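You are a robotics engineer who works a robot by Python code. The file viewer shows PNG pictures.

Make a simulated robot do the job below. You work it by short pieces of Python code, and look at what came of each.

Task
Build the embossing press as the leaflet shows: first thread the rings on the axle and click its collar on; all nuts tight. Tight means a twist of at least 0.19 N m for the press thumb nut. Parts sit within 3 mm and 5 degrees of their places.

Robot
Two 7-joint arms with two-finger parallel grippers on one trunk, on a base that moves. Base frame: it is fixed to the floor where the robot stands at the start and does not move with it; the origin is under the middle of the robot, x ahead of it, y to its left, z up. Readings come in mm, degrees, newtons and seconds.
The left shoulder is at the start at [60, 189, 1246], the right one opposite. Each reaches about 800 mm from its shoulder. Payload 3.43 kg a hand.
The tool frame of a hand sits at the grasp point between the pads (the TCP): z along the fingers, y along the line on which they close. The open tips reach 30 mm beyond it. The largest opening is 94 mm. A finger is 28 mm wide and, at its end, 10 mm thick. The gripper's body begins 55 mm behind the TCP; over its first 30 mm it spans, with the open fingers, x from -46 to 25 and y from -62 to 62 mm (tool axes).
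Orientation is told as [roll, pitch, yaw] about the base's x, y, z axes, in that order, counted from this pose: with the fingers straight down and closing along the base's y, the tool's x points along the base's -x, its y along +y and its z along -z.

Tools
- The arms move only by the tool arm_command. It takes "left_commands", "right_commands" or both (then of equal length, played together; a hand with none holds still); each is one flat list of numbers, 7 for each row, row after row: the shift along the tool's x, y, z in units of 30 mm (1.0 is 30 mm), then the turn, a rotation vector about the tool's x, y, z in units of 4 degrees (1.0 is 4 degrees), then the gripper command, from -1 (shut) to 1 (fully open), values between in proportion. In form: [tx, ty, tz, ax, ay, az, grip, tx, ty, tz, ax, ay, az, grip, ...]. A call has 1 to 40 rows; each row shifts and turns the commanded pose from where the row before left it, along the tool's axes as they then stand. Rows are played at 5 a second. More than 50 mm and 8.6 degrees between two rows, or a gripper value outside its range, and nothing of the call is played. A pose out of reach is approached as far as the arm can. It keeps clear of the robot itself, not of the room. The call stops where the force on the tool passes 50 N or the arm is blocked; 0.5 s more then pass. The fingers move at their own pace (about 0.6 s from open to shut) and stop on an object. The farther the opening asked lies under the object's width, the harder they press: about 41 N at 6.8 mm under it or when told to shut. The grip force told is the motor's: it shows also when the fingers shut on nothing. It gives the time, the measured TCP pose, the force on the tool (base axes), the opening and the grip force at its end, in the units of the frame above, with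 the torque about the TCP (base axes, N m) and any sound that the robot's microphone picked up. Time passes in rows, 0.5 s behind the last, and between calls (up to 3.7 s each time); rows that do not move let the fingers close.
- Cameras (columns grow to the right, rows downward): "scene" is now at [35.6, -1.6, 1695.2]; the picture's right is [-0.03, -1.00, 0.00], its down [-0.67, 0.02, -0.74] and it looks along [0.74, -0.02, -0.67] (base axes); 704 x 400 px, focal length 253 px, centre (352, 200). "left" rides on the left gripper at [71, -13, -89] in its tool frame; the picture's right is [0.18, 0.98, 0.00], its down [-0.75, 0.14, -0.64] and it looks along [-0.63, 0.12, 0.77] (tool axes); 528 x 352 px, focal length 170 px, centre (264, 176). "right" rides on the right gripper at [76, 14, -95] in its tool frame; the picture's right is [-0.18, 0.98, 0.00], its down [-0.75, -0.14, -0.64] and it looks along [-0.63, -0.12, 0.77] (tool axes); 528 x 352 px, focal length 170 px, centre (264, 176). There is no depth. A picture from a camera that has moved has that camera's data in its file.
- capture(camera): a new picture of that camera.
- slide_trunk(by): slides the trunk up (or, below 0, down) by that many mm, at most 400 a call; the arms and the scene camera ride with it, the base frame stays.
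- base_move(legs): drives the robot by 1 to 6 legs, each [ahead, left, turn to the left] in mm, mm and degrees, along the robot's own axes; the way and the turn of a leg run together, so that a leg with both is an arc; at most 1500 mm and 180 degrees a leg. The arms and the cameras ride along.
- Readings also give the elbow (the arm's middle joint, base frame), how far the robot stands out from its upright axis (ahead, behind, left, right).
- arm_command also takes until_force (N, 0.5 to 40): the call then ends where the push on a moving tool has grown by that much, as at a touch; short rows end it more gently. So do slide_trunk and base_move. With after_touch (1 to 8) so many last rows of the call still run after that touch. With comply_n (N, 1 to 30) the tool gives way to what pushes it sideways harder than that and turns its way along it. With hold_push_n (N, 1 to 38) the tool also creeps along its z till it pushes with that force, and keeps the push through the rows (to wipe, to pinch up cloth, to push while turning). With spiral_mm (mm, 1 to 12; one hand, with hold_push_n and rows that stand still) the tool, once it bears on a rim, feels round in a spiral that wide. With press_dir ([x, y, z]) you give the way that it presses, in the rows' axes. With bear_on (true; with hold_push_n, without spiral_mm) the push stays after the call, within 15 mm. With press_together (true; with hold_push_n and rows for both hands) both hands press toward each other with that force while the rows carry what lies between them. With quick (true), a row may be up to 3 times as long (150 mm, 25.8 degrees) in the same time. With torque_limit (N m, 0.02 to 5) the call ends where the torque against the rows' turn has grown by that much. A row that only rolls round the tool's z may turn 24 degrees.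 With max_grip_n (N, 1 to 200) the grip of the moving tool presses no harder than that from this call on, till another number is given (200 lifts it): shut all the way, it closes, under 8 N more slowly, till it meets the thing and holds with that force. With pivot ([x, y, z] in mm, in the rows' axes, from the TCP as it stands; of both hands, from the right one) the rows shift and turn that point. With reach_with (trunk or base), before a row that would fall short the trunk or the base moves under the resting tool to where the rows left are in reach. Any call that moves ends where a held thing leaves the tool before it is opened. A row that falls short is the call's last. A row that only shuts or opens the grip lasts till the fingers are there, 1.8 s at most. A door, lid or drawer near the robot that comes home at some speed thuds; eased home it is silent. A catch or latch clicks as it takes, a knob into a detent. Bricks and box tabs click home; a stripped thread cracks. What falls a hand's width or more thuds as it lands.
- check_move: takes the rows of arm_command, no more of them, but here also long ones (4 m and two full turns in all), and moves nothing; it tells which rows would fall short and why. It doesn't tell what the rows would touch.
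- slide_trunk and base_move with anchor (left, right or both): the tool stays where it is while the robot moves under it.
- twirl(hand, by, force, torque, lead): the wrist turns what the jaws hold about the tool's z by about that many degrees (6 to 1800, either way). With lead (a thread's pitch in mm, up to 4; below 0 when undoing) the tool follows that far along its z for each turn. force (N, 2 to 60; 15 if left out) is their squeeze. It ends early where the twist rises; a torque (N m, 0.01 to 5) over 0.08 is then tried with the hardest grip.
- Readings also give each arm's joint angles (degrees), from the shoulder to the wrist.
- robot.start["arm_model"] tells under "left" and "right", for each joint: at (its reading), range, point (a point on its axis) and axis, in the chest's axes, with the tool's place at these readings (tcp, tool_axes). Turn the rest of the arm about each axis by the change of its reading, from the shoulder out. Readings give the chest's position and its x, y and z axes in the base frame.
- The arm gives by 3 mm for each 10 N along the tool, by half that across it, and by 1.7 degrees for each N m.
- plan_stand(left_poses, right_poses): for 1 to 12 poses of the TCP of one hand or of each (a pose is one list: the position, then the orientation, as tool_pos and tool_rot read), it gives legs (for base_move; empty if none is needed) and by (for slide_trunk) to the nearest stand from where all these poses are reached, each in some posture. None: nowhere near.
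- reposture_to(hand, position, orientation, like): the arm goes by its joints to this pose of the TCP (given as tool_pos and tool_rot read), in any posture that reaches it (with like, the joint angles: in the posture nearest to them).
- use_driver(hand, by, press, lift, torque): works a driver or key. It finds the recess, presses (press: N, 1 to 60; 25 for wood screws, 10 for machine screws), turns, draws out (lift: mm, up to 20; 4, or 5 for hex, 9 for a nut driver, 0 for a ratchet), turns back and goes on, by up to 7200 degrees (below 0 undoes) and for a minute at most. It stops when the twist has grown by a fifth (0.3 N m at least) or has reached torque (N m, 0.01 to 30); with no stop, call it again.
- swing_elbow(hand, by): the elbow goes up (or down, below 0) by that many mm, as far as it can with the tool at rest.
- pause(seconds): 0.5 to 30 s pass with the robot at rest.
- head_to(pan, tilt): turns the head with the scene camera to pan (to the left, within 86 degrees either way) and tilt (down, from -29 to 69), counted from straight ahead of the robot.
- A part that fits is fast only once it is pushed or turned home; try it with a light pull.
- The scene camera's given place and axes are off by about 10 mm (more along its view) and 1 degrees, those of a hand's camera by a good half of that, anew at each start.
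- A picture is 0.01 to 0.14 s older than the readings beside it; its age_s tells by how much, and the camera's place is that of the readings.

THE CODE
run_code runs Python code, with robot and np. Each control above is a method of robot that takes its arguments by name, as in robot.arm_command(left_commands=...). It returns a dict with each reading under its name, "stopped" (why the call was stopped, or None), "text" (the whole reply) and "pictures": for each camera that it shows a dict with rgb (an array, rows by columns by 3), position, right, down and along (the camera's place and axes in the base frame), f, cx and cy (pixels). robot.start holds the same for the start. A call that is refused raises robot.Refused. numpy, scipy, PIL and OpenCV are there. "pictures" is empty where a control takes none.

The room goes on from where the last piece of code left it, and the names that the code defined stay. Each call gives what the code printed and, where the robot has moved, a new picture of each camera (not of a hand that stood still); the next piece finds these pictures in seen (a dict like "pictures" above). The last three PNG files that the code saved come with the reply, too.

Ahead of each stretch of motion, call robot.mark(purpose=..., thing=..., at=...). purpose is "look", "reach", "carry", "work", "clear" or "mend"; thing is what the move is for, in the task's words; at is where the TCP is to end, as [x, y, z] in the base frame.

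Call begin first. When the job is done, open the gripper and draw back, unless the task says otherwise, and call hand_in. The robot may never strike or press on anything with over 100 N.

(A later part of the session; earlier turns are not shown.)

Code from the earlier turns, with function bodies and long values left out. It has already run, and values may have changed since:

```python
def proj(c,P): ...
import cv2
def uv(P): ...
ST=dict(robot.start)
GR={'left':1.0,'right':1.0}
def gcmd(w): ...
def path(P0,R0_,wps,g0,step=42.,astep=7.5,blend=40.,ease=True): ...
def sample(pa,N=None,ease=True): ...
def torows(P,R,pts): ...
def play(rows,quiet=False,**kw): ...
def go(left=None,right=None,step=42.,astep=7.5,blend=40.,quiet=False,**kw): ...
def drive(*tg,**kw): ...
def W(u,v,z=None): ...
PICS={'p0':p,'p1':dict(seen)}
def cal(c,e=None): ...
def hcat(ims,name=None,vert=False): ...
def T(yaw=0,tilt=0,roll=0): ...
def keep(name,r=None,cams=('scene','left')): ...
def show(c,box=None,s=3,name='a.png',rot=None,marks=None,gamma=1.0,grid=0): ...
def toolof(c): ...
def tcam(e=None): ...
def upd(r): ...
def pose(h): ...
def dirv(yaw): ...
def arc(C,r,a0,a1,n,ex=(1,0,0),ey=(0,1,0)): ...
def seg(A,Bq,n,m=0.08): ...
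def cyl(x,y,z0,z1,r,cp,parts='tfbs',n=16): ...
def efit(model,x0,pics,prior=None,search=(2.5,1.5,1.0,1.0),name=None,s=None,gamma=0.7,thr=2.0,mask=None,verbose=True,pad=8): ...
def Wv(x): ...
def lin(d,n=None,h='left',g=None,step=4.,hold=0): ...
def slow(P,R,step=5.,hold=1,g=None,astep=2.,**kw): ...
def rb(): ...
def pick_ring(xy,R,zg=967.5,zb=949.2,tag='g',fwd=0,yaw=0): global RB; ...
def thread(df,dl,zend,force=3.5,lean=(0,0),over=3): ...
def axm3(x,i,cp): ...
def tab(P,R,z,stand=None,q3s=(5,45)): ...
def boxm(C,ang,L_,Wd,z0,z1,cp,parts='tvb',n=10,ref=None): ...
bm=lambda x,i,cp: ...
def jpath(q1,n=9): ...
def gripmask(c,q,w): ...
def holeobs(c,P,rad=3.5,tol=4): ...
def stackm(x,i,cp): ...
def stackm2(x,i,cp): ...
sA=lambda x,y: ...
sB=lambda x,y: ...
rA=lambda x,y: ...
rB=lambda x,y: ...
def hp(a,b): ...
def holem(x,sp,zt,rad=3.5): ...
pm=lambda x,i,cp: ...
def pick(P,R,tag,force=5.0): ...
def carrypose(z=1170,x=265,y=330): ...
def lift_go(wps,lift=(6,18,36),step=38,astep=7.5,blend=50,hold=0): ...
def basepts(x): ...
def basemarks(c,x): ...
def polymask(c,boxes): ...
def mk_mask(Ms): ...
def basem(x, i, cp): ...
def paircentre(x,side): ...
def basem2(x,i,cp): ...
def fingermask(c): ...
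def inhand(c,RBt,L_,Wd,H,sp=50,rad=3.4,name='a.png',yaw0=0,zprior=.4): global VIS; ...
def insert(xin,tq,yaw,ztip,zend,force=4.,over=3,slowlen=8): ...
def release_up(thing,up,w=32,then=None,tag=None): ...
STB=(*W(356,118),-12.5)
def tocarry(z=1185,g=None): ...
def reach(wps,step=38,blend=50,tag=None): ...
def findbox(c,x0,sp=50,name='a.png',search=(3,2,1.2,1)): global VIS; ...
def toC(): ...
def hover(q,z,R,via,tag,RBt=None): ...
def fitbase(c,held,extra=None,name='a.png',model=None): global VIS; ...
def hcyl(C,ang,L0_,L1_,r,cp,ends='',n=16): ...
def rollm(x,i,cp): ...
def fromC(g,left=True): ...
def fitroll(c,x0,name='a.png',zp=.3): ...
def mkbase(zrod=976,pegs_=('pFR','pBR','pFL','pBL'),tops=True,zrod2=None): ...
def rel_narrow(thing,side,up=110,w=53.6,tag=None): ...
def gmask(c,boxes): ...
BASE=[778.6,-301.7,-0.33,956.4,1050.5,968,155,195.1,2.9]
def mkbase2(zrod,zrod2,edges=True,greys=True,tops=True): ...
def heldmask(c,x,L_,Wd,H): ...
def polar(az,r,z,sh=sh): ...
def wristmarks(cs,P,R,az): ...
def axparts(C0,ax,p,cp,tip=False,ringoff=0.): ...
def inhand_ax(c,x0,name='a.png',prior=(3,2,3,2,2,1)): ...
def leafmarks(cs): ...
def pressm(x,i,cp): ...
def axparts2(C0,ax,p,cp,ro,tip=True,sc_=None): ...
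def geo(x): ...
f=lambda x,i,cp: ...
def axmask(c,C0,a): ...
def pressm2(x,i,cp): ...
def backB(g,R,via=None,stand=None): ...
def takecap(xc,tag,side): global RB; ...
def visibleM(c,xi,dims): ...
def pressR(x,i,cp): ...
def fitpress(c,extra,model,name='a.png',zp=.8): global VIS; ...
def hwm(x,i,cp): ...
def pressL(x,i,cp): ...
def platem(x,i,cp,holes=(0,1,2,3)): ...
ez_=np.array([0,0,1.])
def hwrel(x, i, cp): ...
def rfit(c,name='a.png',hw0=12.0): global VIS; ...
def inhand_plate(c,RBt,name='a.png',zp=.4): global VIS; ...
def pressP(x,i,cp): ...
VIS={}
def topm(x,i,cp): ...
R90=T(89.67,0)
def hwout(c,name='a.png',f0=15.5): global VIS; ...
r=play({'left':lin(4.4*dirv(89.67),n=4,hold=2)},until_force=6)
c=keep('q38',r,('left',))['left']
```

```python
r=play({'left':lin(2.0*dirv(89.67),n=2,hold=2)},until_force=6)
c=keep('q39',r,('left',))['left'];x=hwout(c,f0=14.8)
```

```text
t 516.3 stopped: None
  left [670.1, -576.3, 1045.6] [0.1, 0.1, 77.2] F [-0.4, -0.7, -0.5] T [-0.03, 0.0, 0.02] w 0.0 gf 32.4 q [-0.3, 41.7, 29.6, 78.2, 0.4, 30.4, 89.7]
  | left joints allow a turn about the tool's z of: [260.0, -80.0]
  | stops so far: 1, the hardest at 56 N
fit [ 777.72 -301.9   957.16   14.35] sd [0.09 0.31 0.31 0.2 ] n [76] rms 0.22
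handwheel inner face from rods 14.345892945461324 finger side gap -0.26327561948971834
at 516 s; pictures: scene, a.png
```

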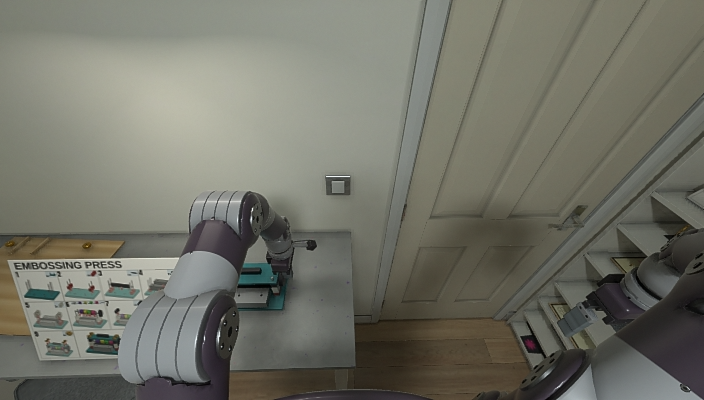

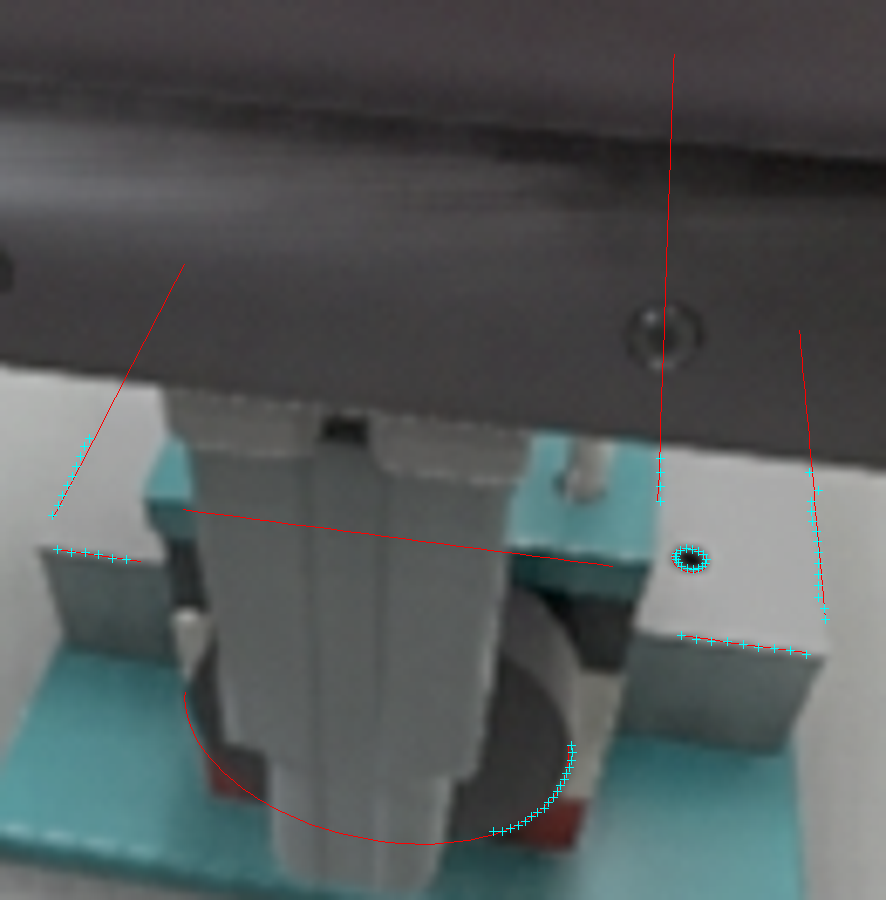

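```python
ims=[show(PICS['pick_white2']['left'],(222,10,292,90),7,None,gamma=.6),show(PICS['reach_white1']['left'],(235,38,305,118),7,None,gamma=.6),show(PICS['pick_white1']['left'],(235,10,305,90),7,None,gamma=.6)]
hcat(ims,'a.png')
for nm,q_ in (('n1',(691.2,702.6)),('n2',(832.4,671.1)),('n4',(958,385))):
    for st in (STB,(*W(356,118),-22)):
      for z in (1290,1328,1360):
        print(nm,st[2],z,[tab(W(*q_,zz),T(40,0),z,st,(10,)) for zz in (984,1015)])
# gripper body outline seen from the scene camera
ims=[]
for k in ('q33','q19','q27'):
    s=PICS[k]['scene'];cs=cal(s);P_,R_=s['tcp']
    mk_=[(proj(cs,np.array([P_+R_@[x,y,z] for x,y in ((-46,-50),(25,-50),(25,50),(-46,50),(-46,-50))])),col) for z,col in ((-55,(255,0,0)),(-115,(255,255,0)))]
    q_=proj(cs,P_+R_@[0,0,-80]).ravel();b=(int(q_[0])-40,int(q_[1])-35,int(q_[0])+40,int(q_[1])+35)
    ims.append(show(s,b,6.3,None,gamma=.55,marks=mk_))
hcat(ims,'b.png')
```

```text
n1 -12.5 1290 [[[55, 60, 10, 75, 0, 35, -15]], [[55, 56, 10, 77, 0, 38, -15]]]
n1 -12.5 1328 [[[55, 66, 10, 71, 0, 33, -15]], [[55, 61, 10, 74, 0, 35, -15]]]
n1 -12.5 1360 [[[55, 71, 10, 67, 0, 31, -15]], [[55, 66, 10, 71, 0, 33, -15]]]
n1 -22 1290 [[[69, 59, 10, 77, 0, 34, -19]], [[69, 55, 10, 79, 0, 36, -19]]]
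n1 -22 1328 [[[69, 65, 10, 73, 0, 31, -19]], [[69, 61, 10, 76, 0, 33, -19]]]
n1 -22 1360 [[[69, 70, 10, 70, 0, 30, -19]], [[69, 65, 10, 73, 0, 31, -19]]]
n2 -12.5 1290 [[[41, 74, 10, 42, 0, 54, -1]], []]
n2 -12.5 1328 [[[41, 80, 10, 36, 0, 54, -1]], [[41, 75, 10, 41, 0, 54, -1]]]
n2 -12.5 1360 [[], [[41, 80, 10, 36, 0, 54, -1]]]
n2 -22 1290 [[[54, 70, 10, 50, 0, 50, -4]], [[54, 66, 10, 53, 0, 51, -4]]]
n2 -22 1328 [[[54, 76, 10, 45, 0, 48, -4]], [[54, 71, 10, 50, 0, 49, -4]]]
n2 -22 1360 [[[54, 82, 10, 39, 0, 48, -4]], [[54, 76, 10, 45, 0, 48, -4]]]
n4 -12.5 1290 [[[8, 72, 10, 46, 0, 52, 32]], [[8, 68, 10, 49, 0, 54, 32]]]
n4 -12.5 1328 [[[8, 78, 10, 40, 0, 51, 32]], [[8, 73, 10, 45, 0, 52, 32]]]
n4 -12.5 1360 [[[8, 85, 10, 33, 0, 52, 32]], [[8, 79, 10, 40, 0, 51, 32]]]
n4 -22 1290 [[[20, 66, 10, 60, 0, 44, 30]], [[20, 62, 10, 62, 0, 46, 30]]]
n4 -22 1328 [[[20, 72, 10, 56, 0, 42, 30]], [[20, 67, 10, 59, 0, 44, 30]]]
n4 -22 1360 [[[20, 77, 10, 51, 0, 42, 30]], [[20, 72, 10, 56, 0, 42, 30]]]
at 516 s; pictures: a.png, b.png
```

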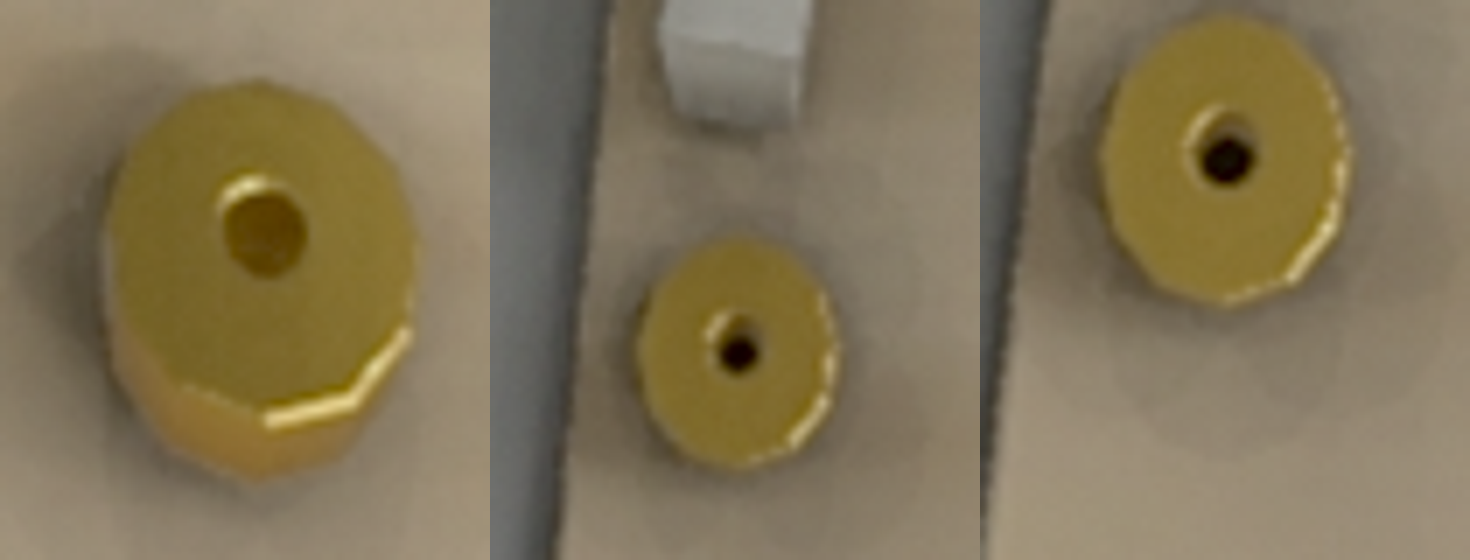

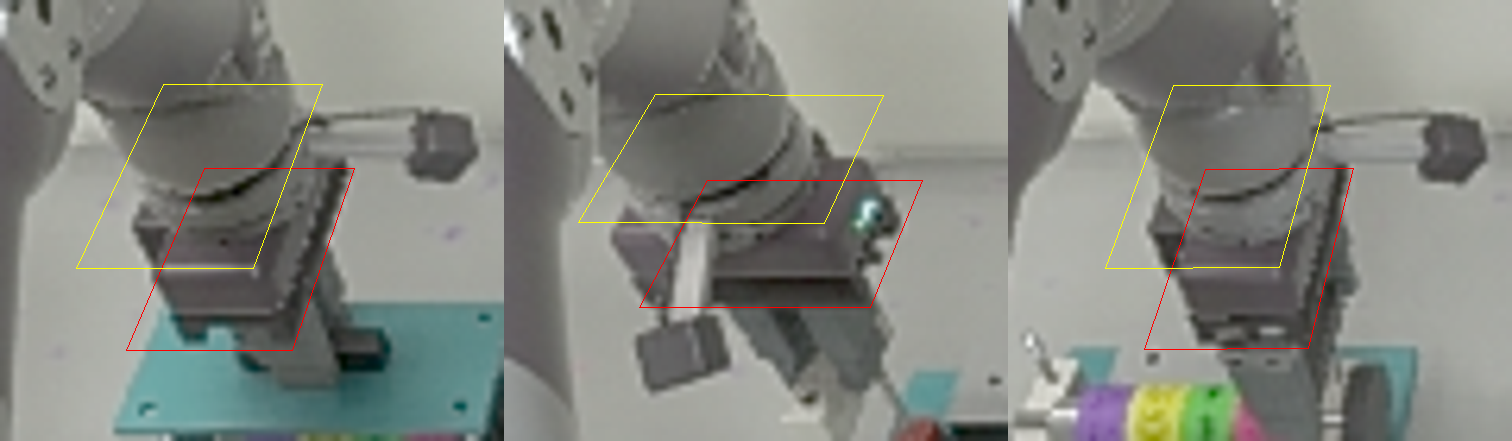

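```python
Pt,Rt=pose('left');st=Pt-4*dirv(89.67)
robot.mark(purpose='reach',thing='thumb nut',at=list(map(float,W(691.2,702.6,984))))
pts=[(st,Rt,-1),(st+[0,0,15],Rt,-1)]+sample(path(st+[0,0,15],Rt,[(st+[0,0,75],Rt,-1),(W(690,-370,1160),R90,gcmd(20)),(carrypose(1185),R90,gcmd(46))],-1,step=42,blend=30))
r=play({'left':torows(Pt,Rt,pts)});assert not r['stopped']
r=drive(STB)
c=reach([(W(685,660,1110),R90),(W(691.2,702.6,1060),R90),(W(691.2,702.6,1012),R90)],tag='reach_nut1',blend=30)
def nutm(x,i,cp,parts='th'):
    # u,v,ztop,corner radius,phase,hole radius,height
    C=W(x[0],x[1],x[2]);K=[C+x[3]*dirv(x[4]+30*k) for k in range(13)];out=[]
    key=tuple(np.round(cp,1))+('n',)
    if key not in VIS: VIS[key]=[(cp-(K[k]+K[k+1])/2)@dirv(x[4]+30*k+15)>8 for k in range(12)]
    for k in range(12):
        if VIS[key][k]: out.append(seg(K[k]-[0,0,x[6]],K[k+1]-[0,0,x[6]],4,.2))
        else: out.append(seg(K[k],K[k+1],4,.2))
    out.append(arc(C,x[5],0,2*np.pi*15/16,16))
    return out
def findnut(c,u_,v_,zt=962.2,name='a.png',pr=(4,4,.4),M=None,rad=14.3,search=(3,2,1.2,1)):
    global VIS
    best=None;M=fingermask(c) if M is None else M
    VIS={}
    x=efit(lambda x,i,cp:cyl(*Wv(x),x[2]-13,x[2],x[3],cp,'tb',24)+[arc(W(*x[:3]),3.3,0,5.9,16)],[u_,v_,zt,rad-.25],[cal(c)],prior=list(pr)+[.4],mask=mk_mask([M]),name=None,search=search,verbose=False)
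    VIS={}
    return efit(nutm,[x[0],x[1],x[2],rad,0,3.3,13],[cal(c)],prior=[1,1,pr[2],.4,30,.4,.5],mask=mk_mask([M]),name=name,search=(1.5,1.2,1,1))
xn=findnut(c,691.2,702.6)
```

```text
t 520.1 stopped: None
  left [479.8, -385.1, 1181.7] [-0.3, 0.2, 77.2] F [0.5, 0.7, -0.1] T [-0.03, 0.02, 0.02] w 45.8 gf 0.0 q [34.7, -5.7, 34.7, 122.6, 0.8, 28.3, 54.2]
  | left joints allow a turn about the tool's z of: [220.0, -110.0]
  | stops so far: 1, the hardest at 56 N
t 524.2 stopped: None
  | stops so far: 1, the hardest at 56 N
  base [369.4   30.5  -12.14] [373.4, 32.6, -12.3] chest [369.4, 30.5, 1329.1] out [320.0, 264.0, 383.0, 533.0]
every row is in reach 11
t 527.6 stopped: None
  left [827.1, 536.7, 1011.7] [-0.2, 0.3, 76.9] F [0.4, -0.2, 0.0] T [-0.02, -0.02, -0.02] w 45.8 gf 0.1 q [55.2, 56.9, 23.3, 61.8, 0.5, 38.1, 33.5]
  | left joints allow a turn about the tool's z of: [200.0, -130.0]
  | stops so far: 1, the hardest at 56 N
  miss uvz [-1.08  1.36 -0.3 ] deg [-0.29  0.03 -0.18] | reading-cam [ 0.98 -1.2  -0.  ]
fit [690.49 701.91 961.82  12.82  -2.76   2.97  12.98] sd [0.07 0.22 0.39 0.07 2.1  0.07 0.4 ] n [53] rms 0.21
at 528 s; pictures: scene, right, left, a.png
```

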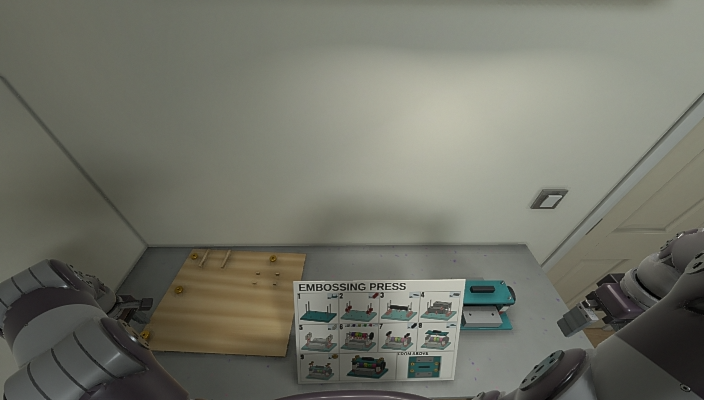

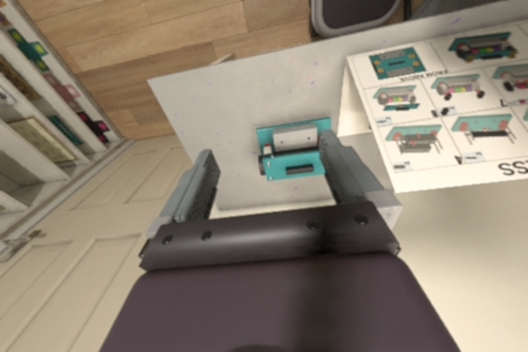

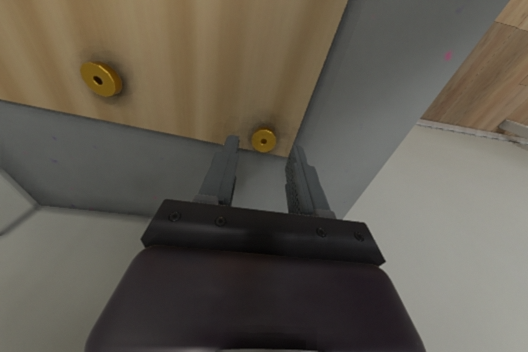

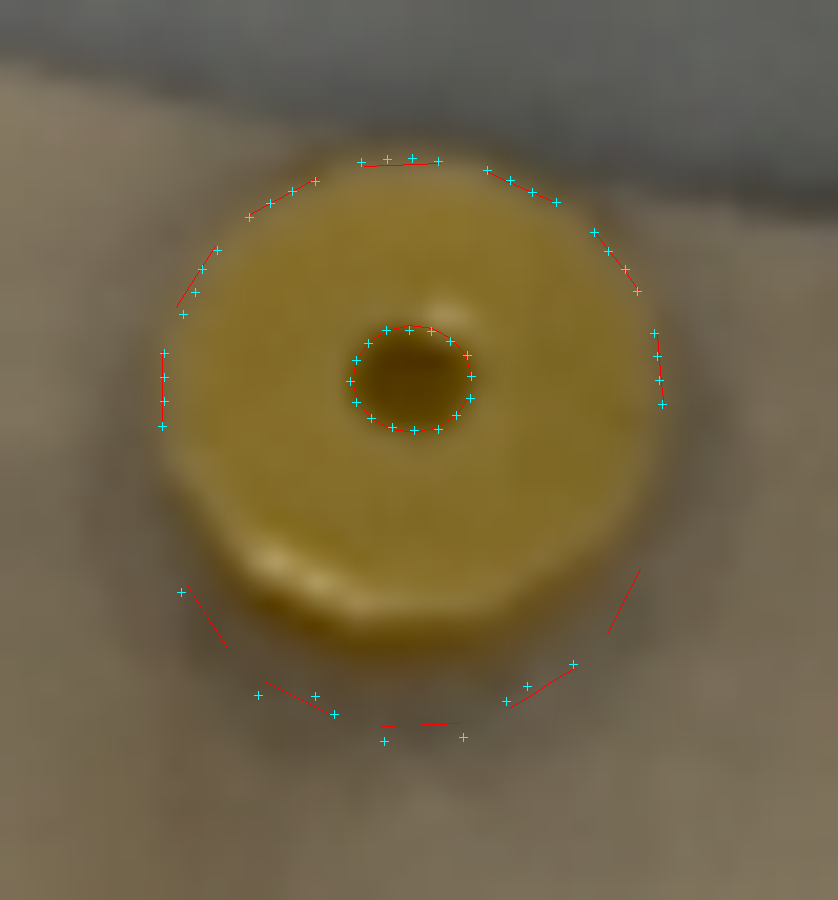

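```python
ims=[]
for k,q_ in (('pick_white2',(832.4,671.1)),('reach_white2',(832.4,671.1)),('reach_nut1',(832.4,671.1)),('reach_axle',(691.2,702.6)),('back_pink ring',(691.2,702.6)),('pick_grey1',(958,385))):
    c_=PICS[k]['left'];cc=cal(c_);p_=proj(cc,W(*q_,958)).ravel();R_=26*170/((W(*q_,958)-cc['position'])@cc['along'])
    b=(int(p_[0]-R_),int(p_[1]-R_),int(p_[0]+R_),int(p_[1]+R_))
    ims.append(show(c_,b,480/(b[2]-b[0]),None,gamma=.6,marks=[(proj(cc,arc(W(*q_,z),13,0,6.28,30)[0]),col) for z,col in ((949.2,(255,0,0)),(962,(0,255,255)))]))
hcat([hcat(ims[:3]),hcat(ims[3:])],'a.png',vert=True)
```

```text
at 528 s; pictures: a.png
```

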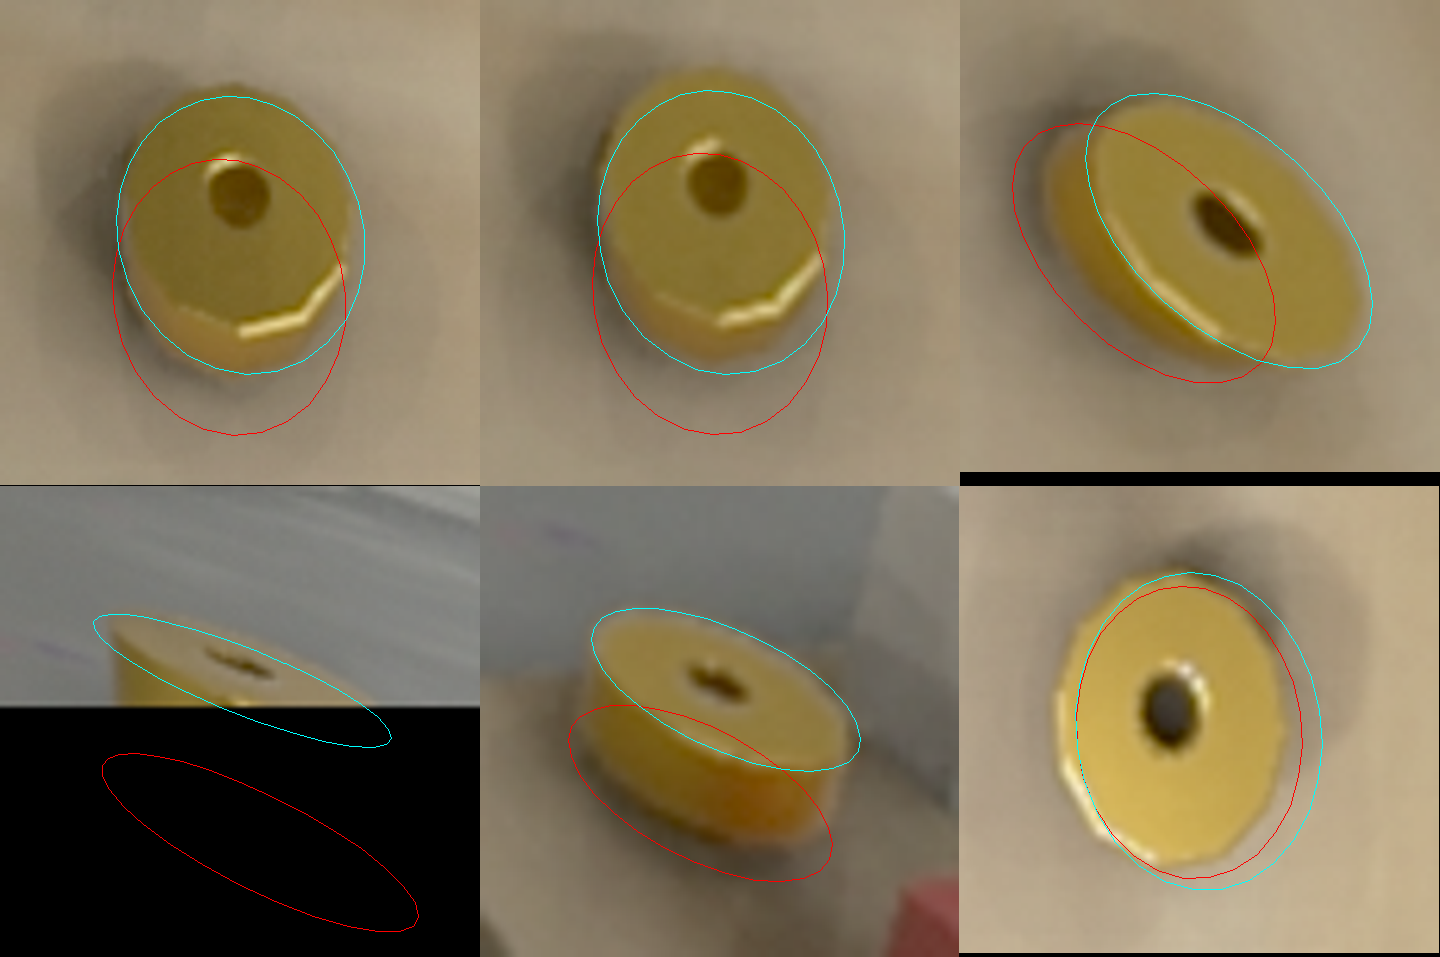

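```python
def findnut(c,u_,v_,zt=962.1,name='a.png',pr=(4,4,.3),M=None,search=(3,2,1.2,1)):
    global VIS
    M=fingermask(c) if M is None else M;VIS={}
    x=efit(lambda x,i,cp:cyl(*Wv(x),x[2]-9,x[2],x[3],cp,'tb',24)+[arc(W(*x[:3]),3.0,0,5.9,16)],[u_,v_,zt,12.5],[cal(c)],prior=list(pr)+[.2],mask=mk_mask([M]),name=None,search=search,verbose=False)
    VIS={}
    return efit(nutm,[x[0],x[1],x[2],12.7,0,3.0,8.5],[cal(c)],prior=[1,1,pr[2],.2,30,.2,1],mask=mk_mask([M]),name=name,search=(1.5,1.2,1,1))
xn=findnut(c,690.5,701.9,name=None)
c=pick(W(xn[0],xn[1],983.6),R90,'nut1')
def innut(c,rb,name='a.png',zp=.3):
    Pt,Rt=toolof(c);b=uv(Pt+Rt@rb)
    x=findnut(c,b[0],b[1],b[2],name,(1.5,1,zp),search=(2,1.2,1));rb_=Rt.T@(W(*x[:3])-Pt);print('nut top in tool',rb_);return x,rb_
Pt,Rt=pose('left');rb=Rt.T@(W(xn[0],xn[1],962.1)-Pt);print(rb);rb[1]=0
xn1,NB=innut(c,rb)
```

```text
fit [690.51 701.92 961.95  12.71  -1.18   2.95   6.76] sd [0.06 0.18 0.29 0.07 1.98 0.07 0.38] n [56] rms 0.17
t 529.1 stopped: None
  left [829.0, 535.1, 982.4] [0.1, -0.2, 77.0] F [-0.4, -0.6, -0.6] T [0.01, 0.0, -0.03] w 45.8 gf 0.1 q [54.7, 61.0, 23.5, 59.5, 0.0, 35.8, 34.4]
  | left joints allow a turn about the tool's z of: [200.0, -130.0]
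  | stops so far: 1, the hardest at 56 N
  miss uvz [ 0.99 -0.23  0.29] deg [ 0.09 -0.04 -0.13] | reading-cam [ 2.02 -0.29 -1.49]
t 529.7 stopped: None
  left [828.9, 535.5, 982.5] [0.0, -0.1, 77.4] F [-0.9, 0.6, 0.3] T [0.01, -0.01, 0.04] w 22.3 gf 40.5 q [54.8, 61.1, 23.5, 59.4, 0.0, 36.0, 34.8]
  | left joints allow a turn about the tool's z of: [200.0, -130.0]
  | stops so far: 1, the hardest at 56 N
[-0.08  1.68 21.35]
fit [692.18 702.48 962.09  12.8   -7.81   2.96   8.35] sd [0.08 0.22 0.29 0.1  2.52 0.06 0.4 ] n [44] rms 0.16
nut top in tool [-0.64  0.01 21.36]
at 530 s; pictures: scene, left, a.png
```

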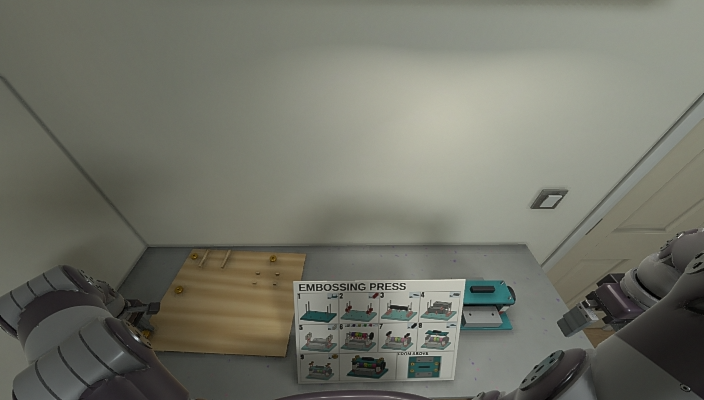

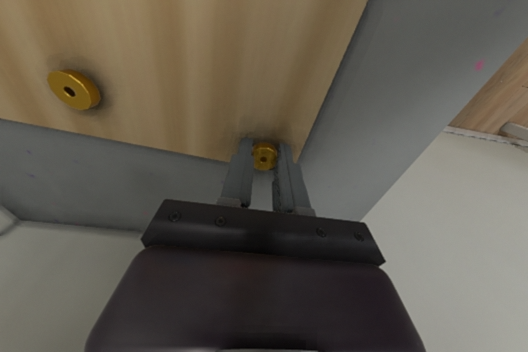

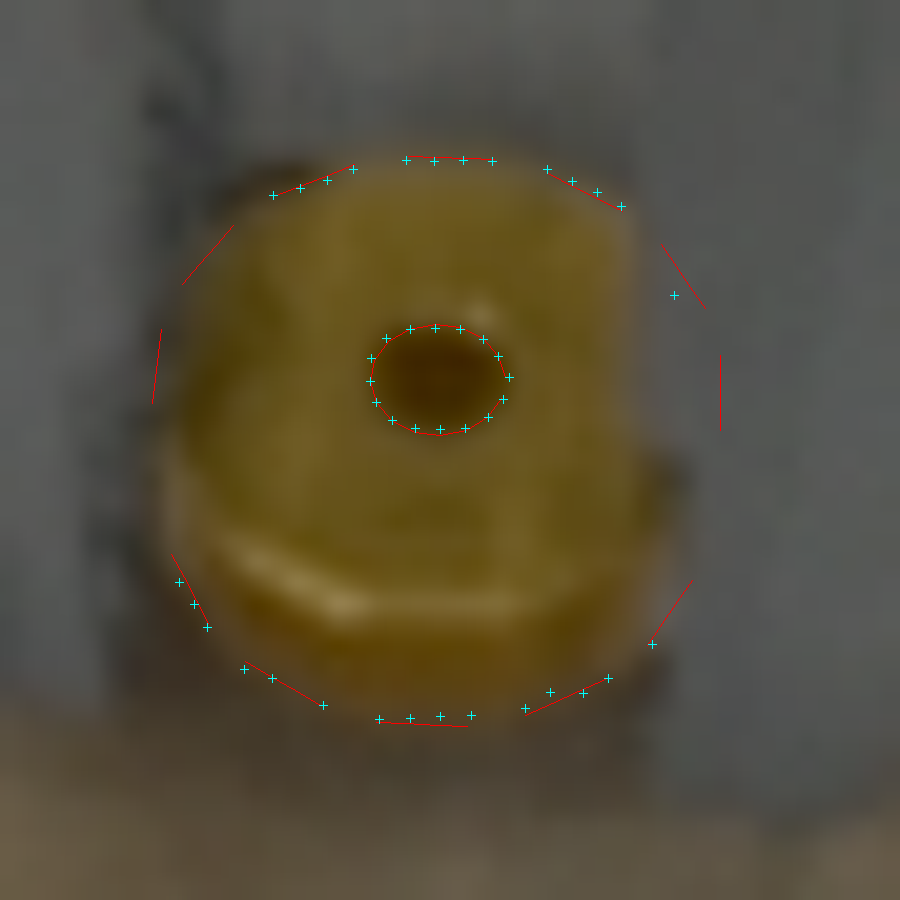

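```python
rods0,_=basepts(BASE)
robot.mark(purpose='carry',thing='thumb nut',at=list(map(float,[*rods0['BR'],1052+13+21])))
r=lift_go([(W(680,650,1090),R90),(carrypose(1185),R90)],hold=1)
assert ST['left_grip_width']>20
toC()
RB=NB.copy()
c=hover(rods0['BR'],1073,R90,[(W(720,-355,1150),R90)],'n1_hover')
xn1,NB1=innut(c,NB,name='b.png',zp=.2)
show(c,(180,70,350,220),7,'a.png',gamma=.65)
```

```text
every row is in reach 14
t 532.9 stopped: None
  left [700.0, 298.3, 1183.9] [0.0, -0.2, 77.4] F [0.6, -0.7, -0.6] T [0.01, 0.01, 0.0] w 22.2 gf 41.4 q [34.2, -6.6, 35.2, 122.7, -0.1, 28.6, 55.3]
  | left joints allow a turn about the tool's z of: [220.0, -110.0]
  | stops so far: 1, the hardest at 56 N
  miss uvz [ 1.09 -0.08 -0.51] deg [ 0.09 -0.01  0.21] | reading-cam [ 0.   -1.11 -0.59]
t 536.7 stopped: None
  | stops so far: 1, the hardest at 56 N
  base [ 147.3  -654.1   -12.31] [144.9, -648.0, -12.2] chest [147.3, -654.1, 1330.2] out [320.0, 265.0, 379.0, 533.0]
[ 285.38 -606.71    0.  ]
every row is in reach 15
t 540.4 stopped: None
  left [703.8, -540.7, 1092.9] [0.1, 0.0, 77.2] F [-0.2, -1.0, -0.8] T [0.0, 0.01, -0.03] w 22.2 gf 40.8 q [4.6, 41.3, 22.6, 77.1, -0.1, 38.9, 85.0]
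  | left joints allow a turn about the tool's z of: [250.0, -80.0]
  | stops so far: 1, the hardest at 56 N
  miss uvz [ 0.58  1.5  -0.72] deg [ 0.14  0.06 -0.05] | reading-cam [ 0.48  0.33 -0.75]
fit [ 803.61 -375.36 1072.22   12.38   -0.98    3.27    8.13] sd [0.08 0.16 0.2  0.1  2.36 0.07 0.36] n [44] rms 0.2
nut top in tool [-0.58  0.11 21.43]
at 540 s; pictures: scene, right, left, b.png, a.png
```

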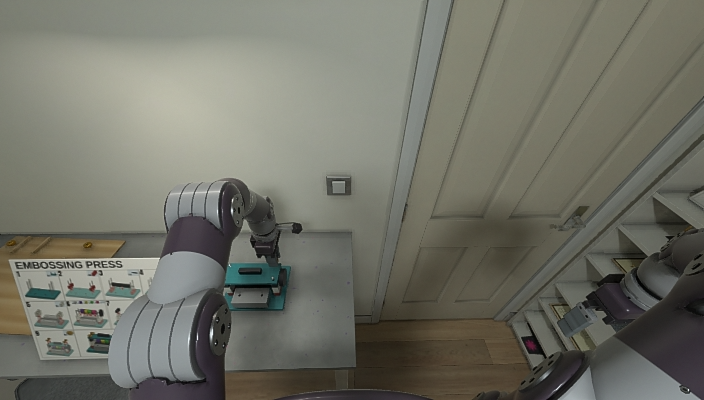

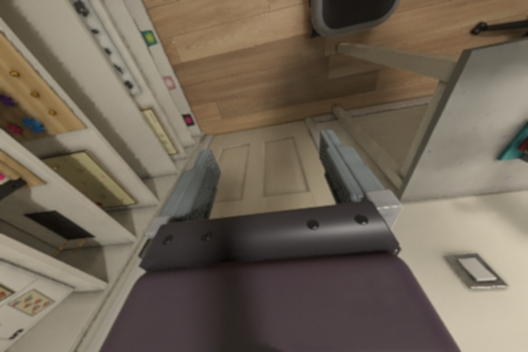

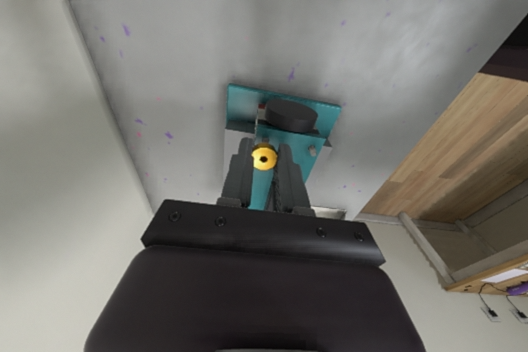

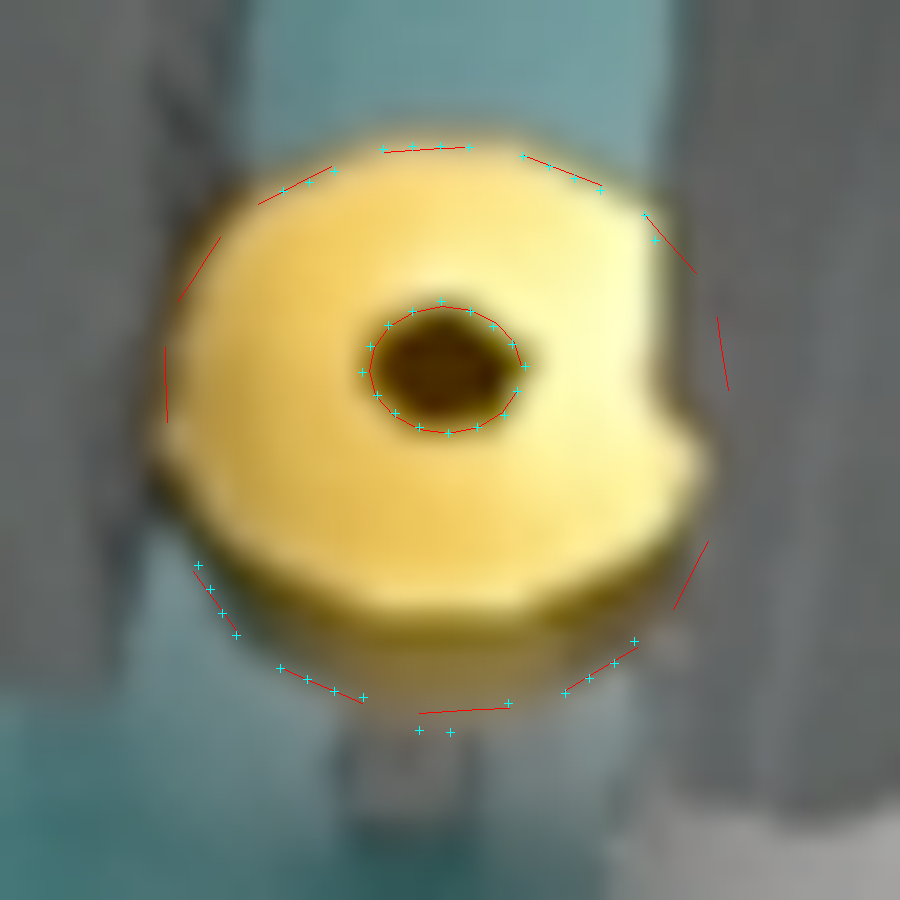

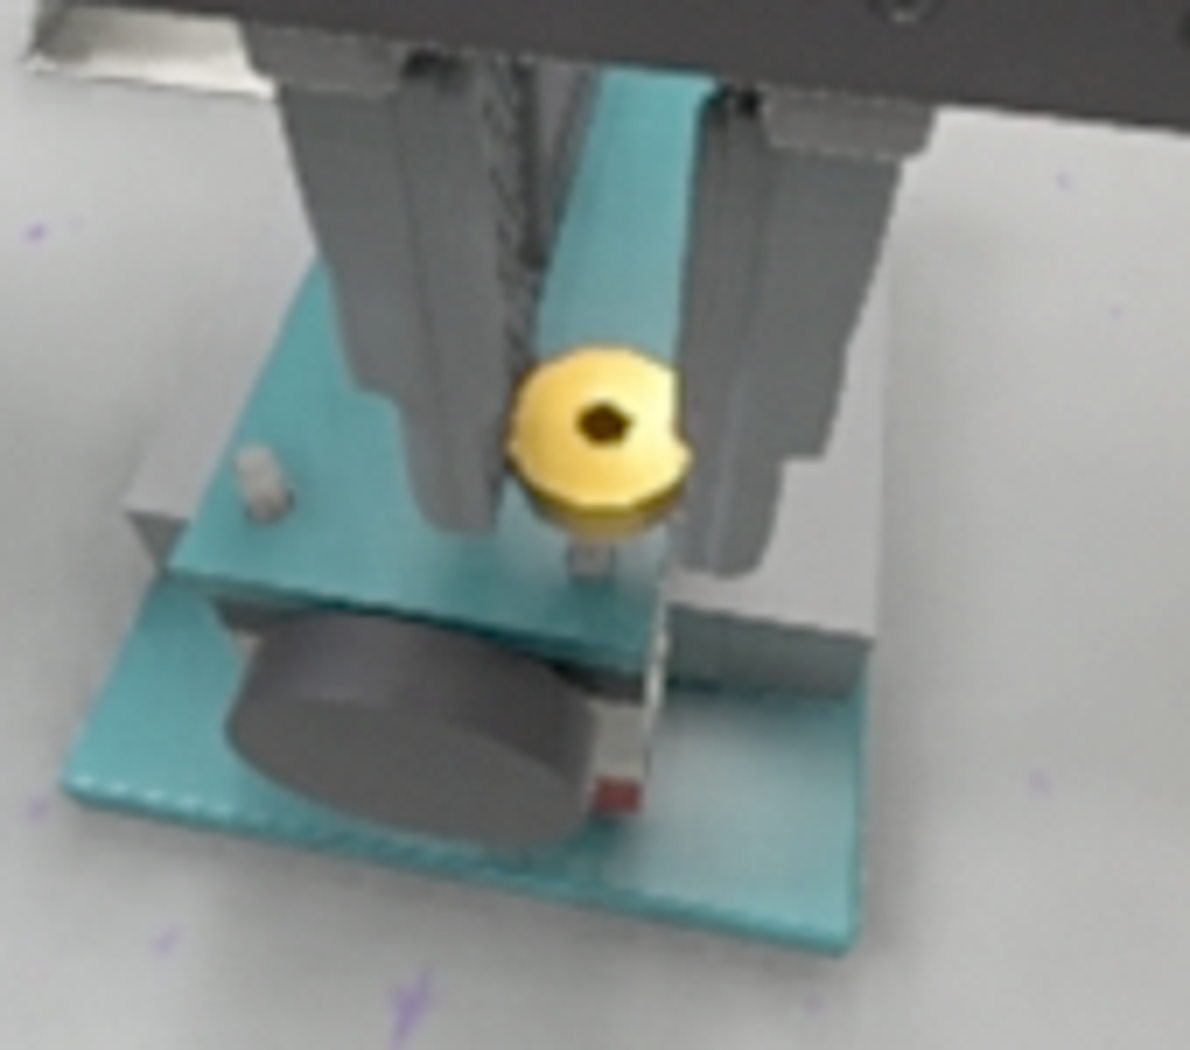

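```python
def boxmask(c,boxes): return gmask(c,boxes)
def nutmask(c,xs):
    cc=cal(c);M=np.zeros(c['rgb'].shape[:2],np.uint8)
    for x in xs:
        K=np.concatenate([arc(W(x[0],x[1],x[2]-d),12.8,0,6.28,24)[0] for d in (0,10)])
        cv2.fillConvexPoly(M,np.round(cv2.convexHull(proj(cc,K).astype(np.float32))-.5).astype(np.int32),1)
    return cv2.dilate(M,np.ones((3,3),np.uint8))
def visible(P,cp,boxes):
    """False where the way from P to the camera passes one of the boxes (u,v,du,dv,z0,z1)"""
    Pu=np.array([uv(p) for p in P]);Cu=uv(cp);ok=np.ones(len(P),bool)
    for (u_,v_,du,dv,z0,z1) in boxes:
        lo=np.array([u_-du,v_-dv,z0]);hi=np.array([u_+du,v_+dv,z1]);d=Cu-Pu
        t0=(lo-Pu)/d;t1=(hi-Pu)/d;tn=np.minimum(t0,t1).max(1);tf=np.maximum(t0,t1).min(1)
        ok&=~((tn<tf)&(tf>0.035)&(tn<1))
    return ok
OCC=[(778.6,-301.5,37,89,1028,1038),(778.6,-301.5,8,35,1037,1057),(778.2,-397.5,29.5,7.5,981,1038.5),(778.2,-376.7,37,10,957,1029),(779,-226.7,37,10,957,1029),(728.6,-301.5,26,56,957,990),(828.6,-301.8,26,56,957,990)]
def pressN(studs):
    def f0(x,cp):
        a_=np.radians(x[2]);rods,_=basepts(x)
        out=boxm(W(x[0]+x[4],x[1]+x[5]),x[2]+90,175.7,71.6,0,x[3]+80.8,cp,'t',24)
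        for s_ in (-1,1):
            C=[x[0]+s_*50*np.cos(a_),x[1]+s_*50*np.sin(a_),x[2]+90]
            out+=boxm(W(*C[:2]),C[2],109.6,49.7,x[3],x[3]+32.7,cp,'t',16,ref=s_)+holem(C,70,x[3]+32.7,3.25)
        for k in studs: out+=cyl(*rods[k],x[3]+82,x[3]+95,2.9,cp,'s',20)
        return out
    def f(x,i,cp):
        out=f0(x,cp);key=tuple(np.round(cp,1))+('vis',)
        if key not in VIS: VIS[key]=[visible(a,cp,OCC) for a,_ in out]
        return [(a[m_],t[m_]) for (a,t),m_ in zip(out,VIS[key]) if m_.any()]
    return f
def fitN(c,nuts,studs,name='a.png',zp=.7):
    global VIS
    M=fingermask(c)|nutmask(c,nuts);M[240:,85:430]=1;VIS={}
    x=efit(pressN(studs),[778.6,-301.6,-.33,956.7,0,.3],[cal(c)],prior=[4,4,.12,zp,.35,.35],mask=mk_mask([M]),name=name,search=(2.5,1.5,1,1))
    rods,_=basepts(x);return x,{k:uv(np.array([*q,0]))[:2] for k,q in rods.items()}
xb,rq=fitN(c,[xn1],('FR','BR'));print(rq,xn1[:3])
```

```text
fit [ 777.67 -302.14   -0.48  957.3    -0.59    0.76] sd [0.09 0.13 0.07 0.23 0.13 0.1 ] n [103] rms 0.18
{'FR': array([ 752.05, -376.93]), 'BR': array([ 802.05, -377.35]), 'FL': array([ 753.3 , -226.94]), 'BL': array([ 803.3 , -227.35])} [ 803.61 -375.36 1072.22]
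at 540 s; pictures: a.png
```

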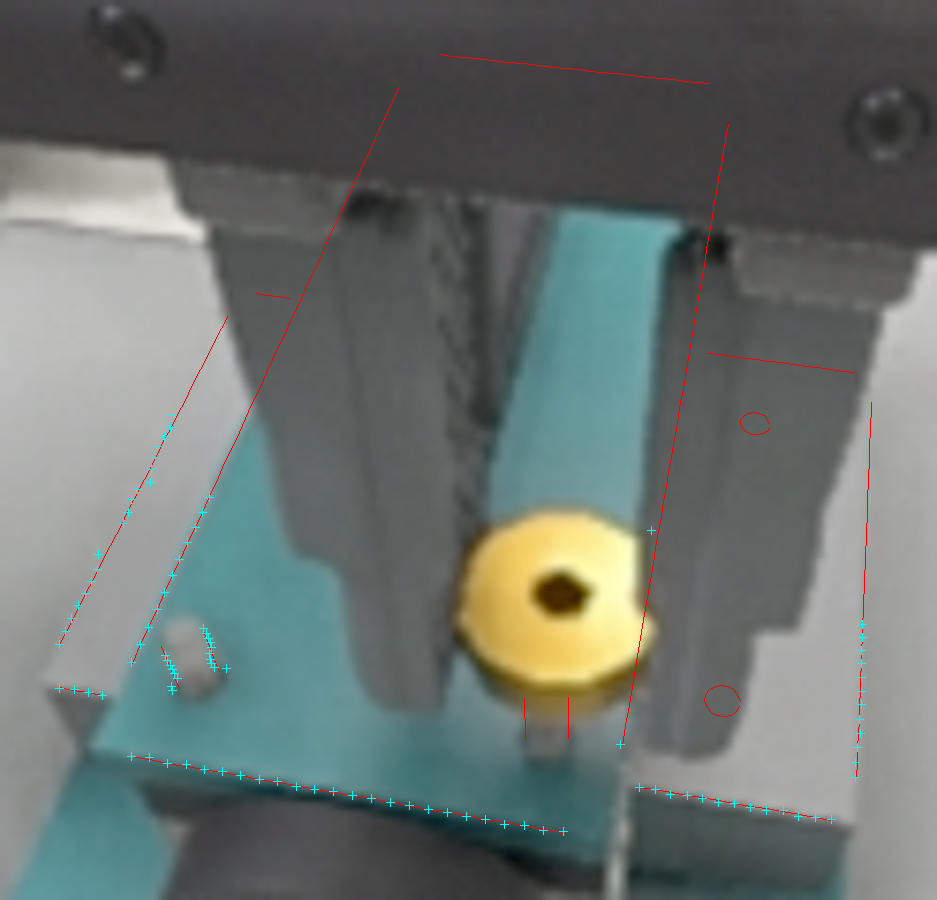

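```python
def seatnut(xn_,tq,ztop_end=1056,force=3.5):
    Pt,Rt=pose('left');d=W(tq[0]-xn_[0],tq[1]-xn_[1],0);n=int((xn_[2]-3-ztop_end)/1.5)
    pts=[(Pt+d+[0,0,-z],Rt,-1) for z in [1.5,3]+list(3+1.5*np.arange(1,n+1))]
    r=play({'left':torows(Pt,Rt,pts)},until_force=force)
    Pt,Rt=pose('left');print('nut top',uv(Pt+Rt@NB),'by reading',ST['left_tool_pos'][2]-NB[2]);return r
r=seatnut(xn1,(802.2,-377.0))
c=keep('n1_touch',r,('left',))['left'];show(c,(200,100,330,200),9,'a.png',gamma=.65)
```

```text
t 543.2 stopped: stopped in row 10 (left hand): the force on the tool changed by as much as was asked; the commanded pose now lies on the row's line, as far along as the tool got
  left [701.8, -541.5, 1077.7] [0.0, -0.1, 77.2] F [-0.1, -1.7, -1.1] T [-0.05, -0.03, -0.03] w 22.1 gf 41.2 q [4.5, 42.9, 23.3, 76.6, 0.0, 37.1, 85.1]
  | left joints allow a turn about the tool's z of: [250.0, -80.0]
  | stops so far: 1, the hardest at 56 N
  | stopped in row 10 (left hand): the force on the tool changed by as much as was asked; the commanded pose now lies on the row's line, as far along as the tool got
nut top [ 803.19 -376.37 1055.26] by reading 1056.3370293836692
at 543 s; pictures: scene, left, a.png
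```

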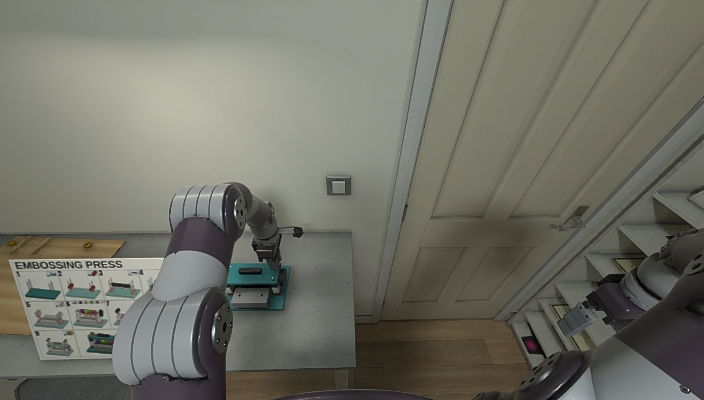

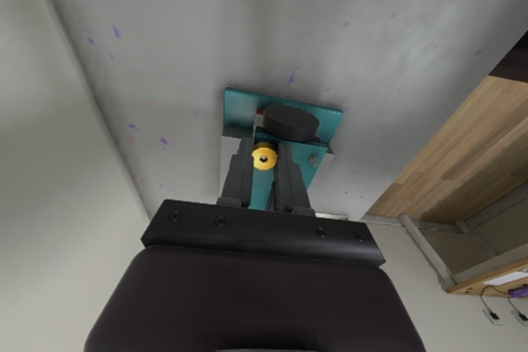

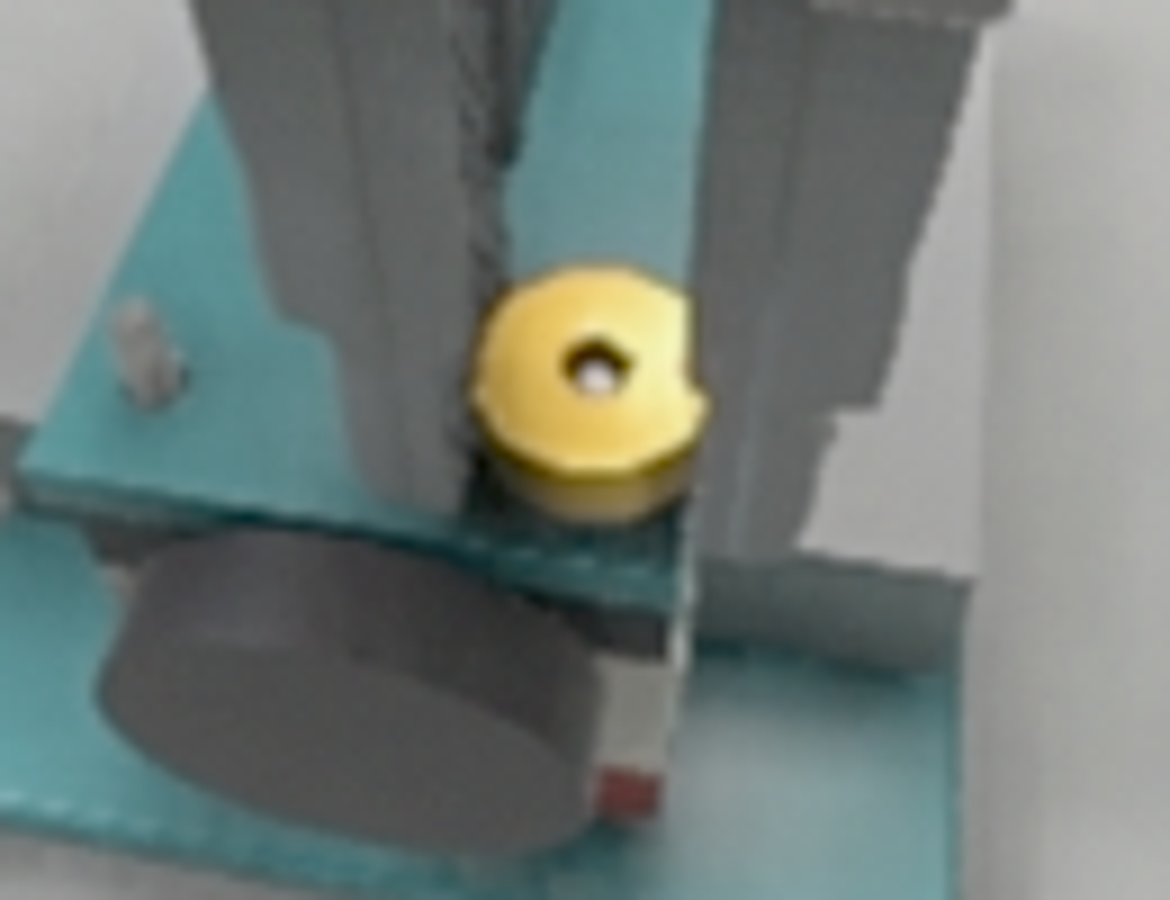

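```python
robot.mark(purpose='work',thing='thumb nut',at=list(map(float,[*rods0['BR'],1071.5])))
xn_a,_=innut(c,NB,name=None,zp=.3)
r=upd(robot.twirl(hand='left',by=360,force=15,torque=0.28,lead=1.25));print(r['text'])
GR['left']=gcmd(ST['left_grip_width'])
c=keep('n1_t1',None,('left',))['left'];show(c,(180,70,350,220),7,'a.png',gamma=.65)
print(uv(pose('left')[0]))
```

```text
fit [ 803.14 -376.66 1055.23   12.5    -3.84    3.35    8.96] sd [0.08 0.22 0.29 0.1  2.02 0.07 0.38] n [46] rms 0.2
nut top in tool [-0.35  0.05 21.39]
t: 560.2
left_tool_pos: [702.7, -541.1, 1077.4]
left_tool_rot: [-0.2, -0.2, -102.9]
left_ft_force: [-0.7, 0.3, 0.5]
left_mean force: [-0.23, -0.08, -0.2]
left_wrist_torque: [0.02, 0.02, 0.02]
left_grip_width: 35.8
left_finger_force: 0.0
left_joint angles: [4.6, 42.3, 24.9, 75.3, 0.4, 37.5, -95.6]
left_elbow: [509.0, -513.6, 1477.4]
right_tool_pos: [273.2, -1157.1, 1286.2]
right_tool_rot: [-0.3, 0.1, -12.2]
right_ft_force: [0.1, -0.2, -0.5]
right_mean force: [0.01, -0.12, -0.1]
right_wrist_torque: [-0.03, -0.01, -0.03]
right_grip_width: 93.9
right_finger_force: 0.1
right_joint angles: [59.0, 5.8, 9.4, 112.8, -0.2, 51.8, -59.0]
right_elbow: [195.2, -936.1, 1632.2]
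trunk travel left (down, up): [-901.0, 89.0]
robot x, y, heading: [145.1, -647.5, -12.2]
stands out: [567.0, 265.0, 329.0, 532.0]
chest position: [149.2, -649.9, 1329.7]
chest axes: [[0.977, -0.2132, -0.0014], [0.2132, 0.977, 0.0006], [0.0012, -0.0008, 1.0]]
head pan, tilt: [-1.5, 42.0]
stops so far: 1, the hardest at 56 N
fingers rolled: 360.0
strokes: 3
[ 803.34 -377.83 1077.83]
at 560 s; pictures: scene, left, a.png
```

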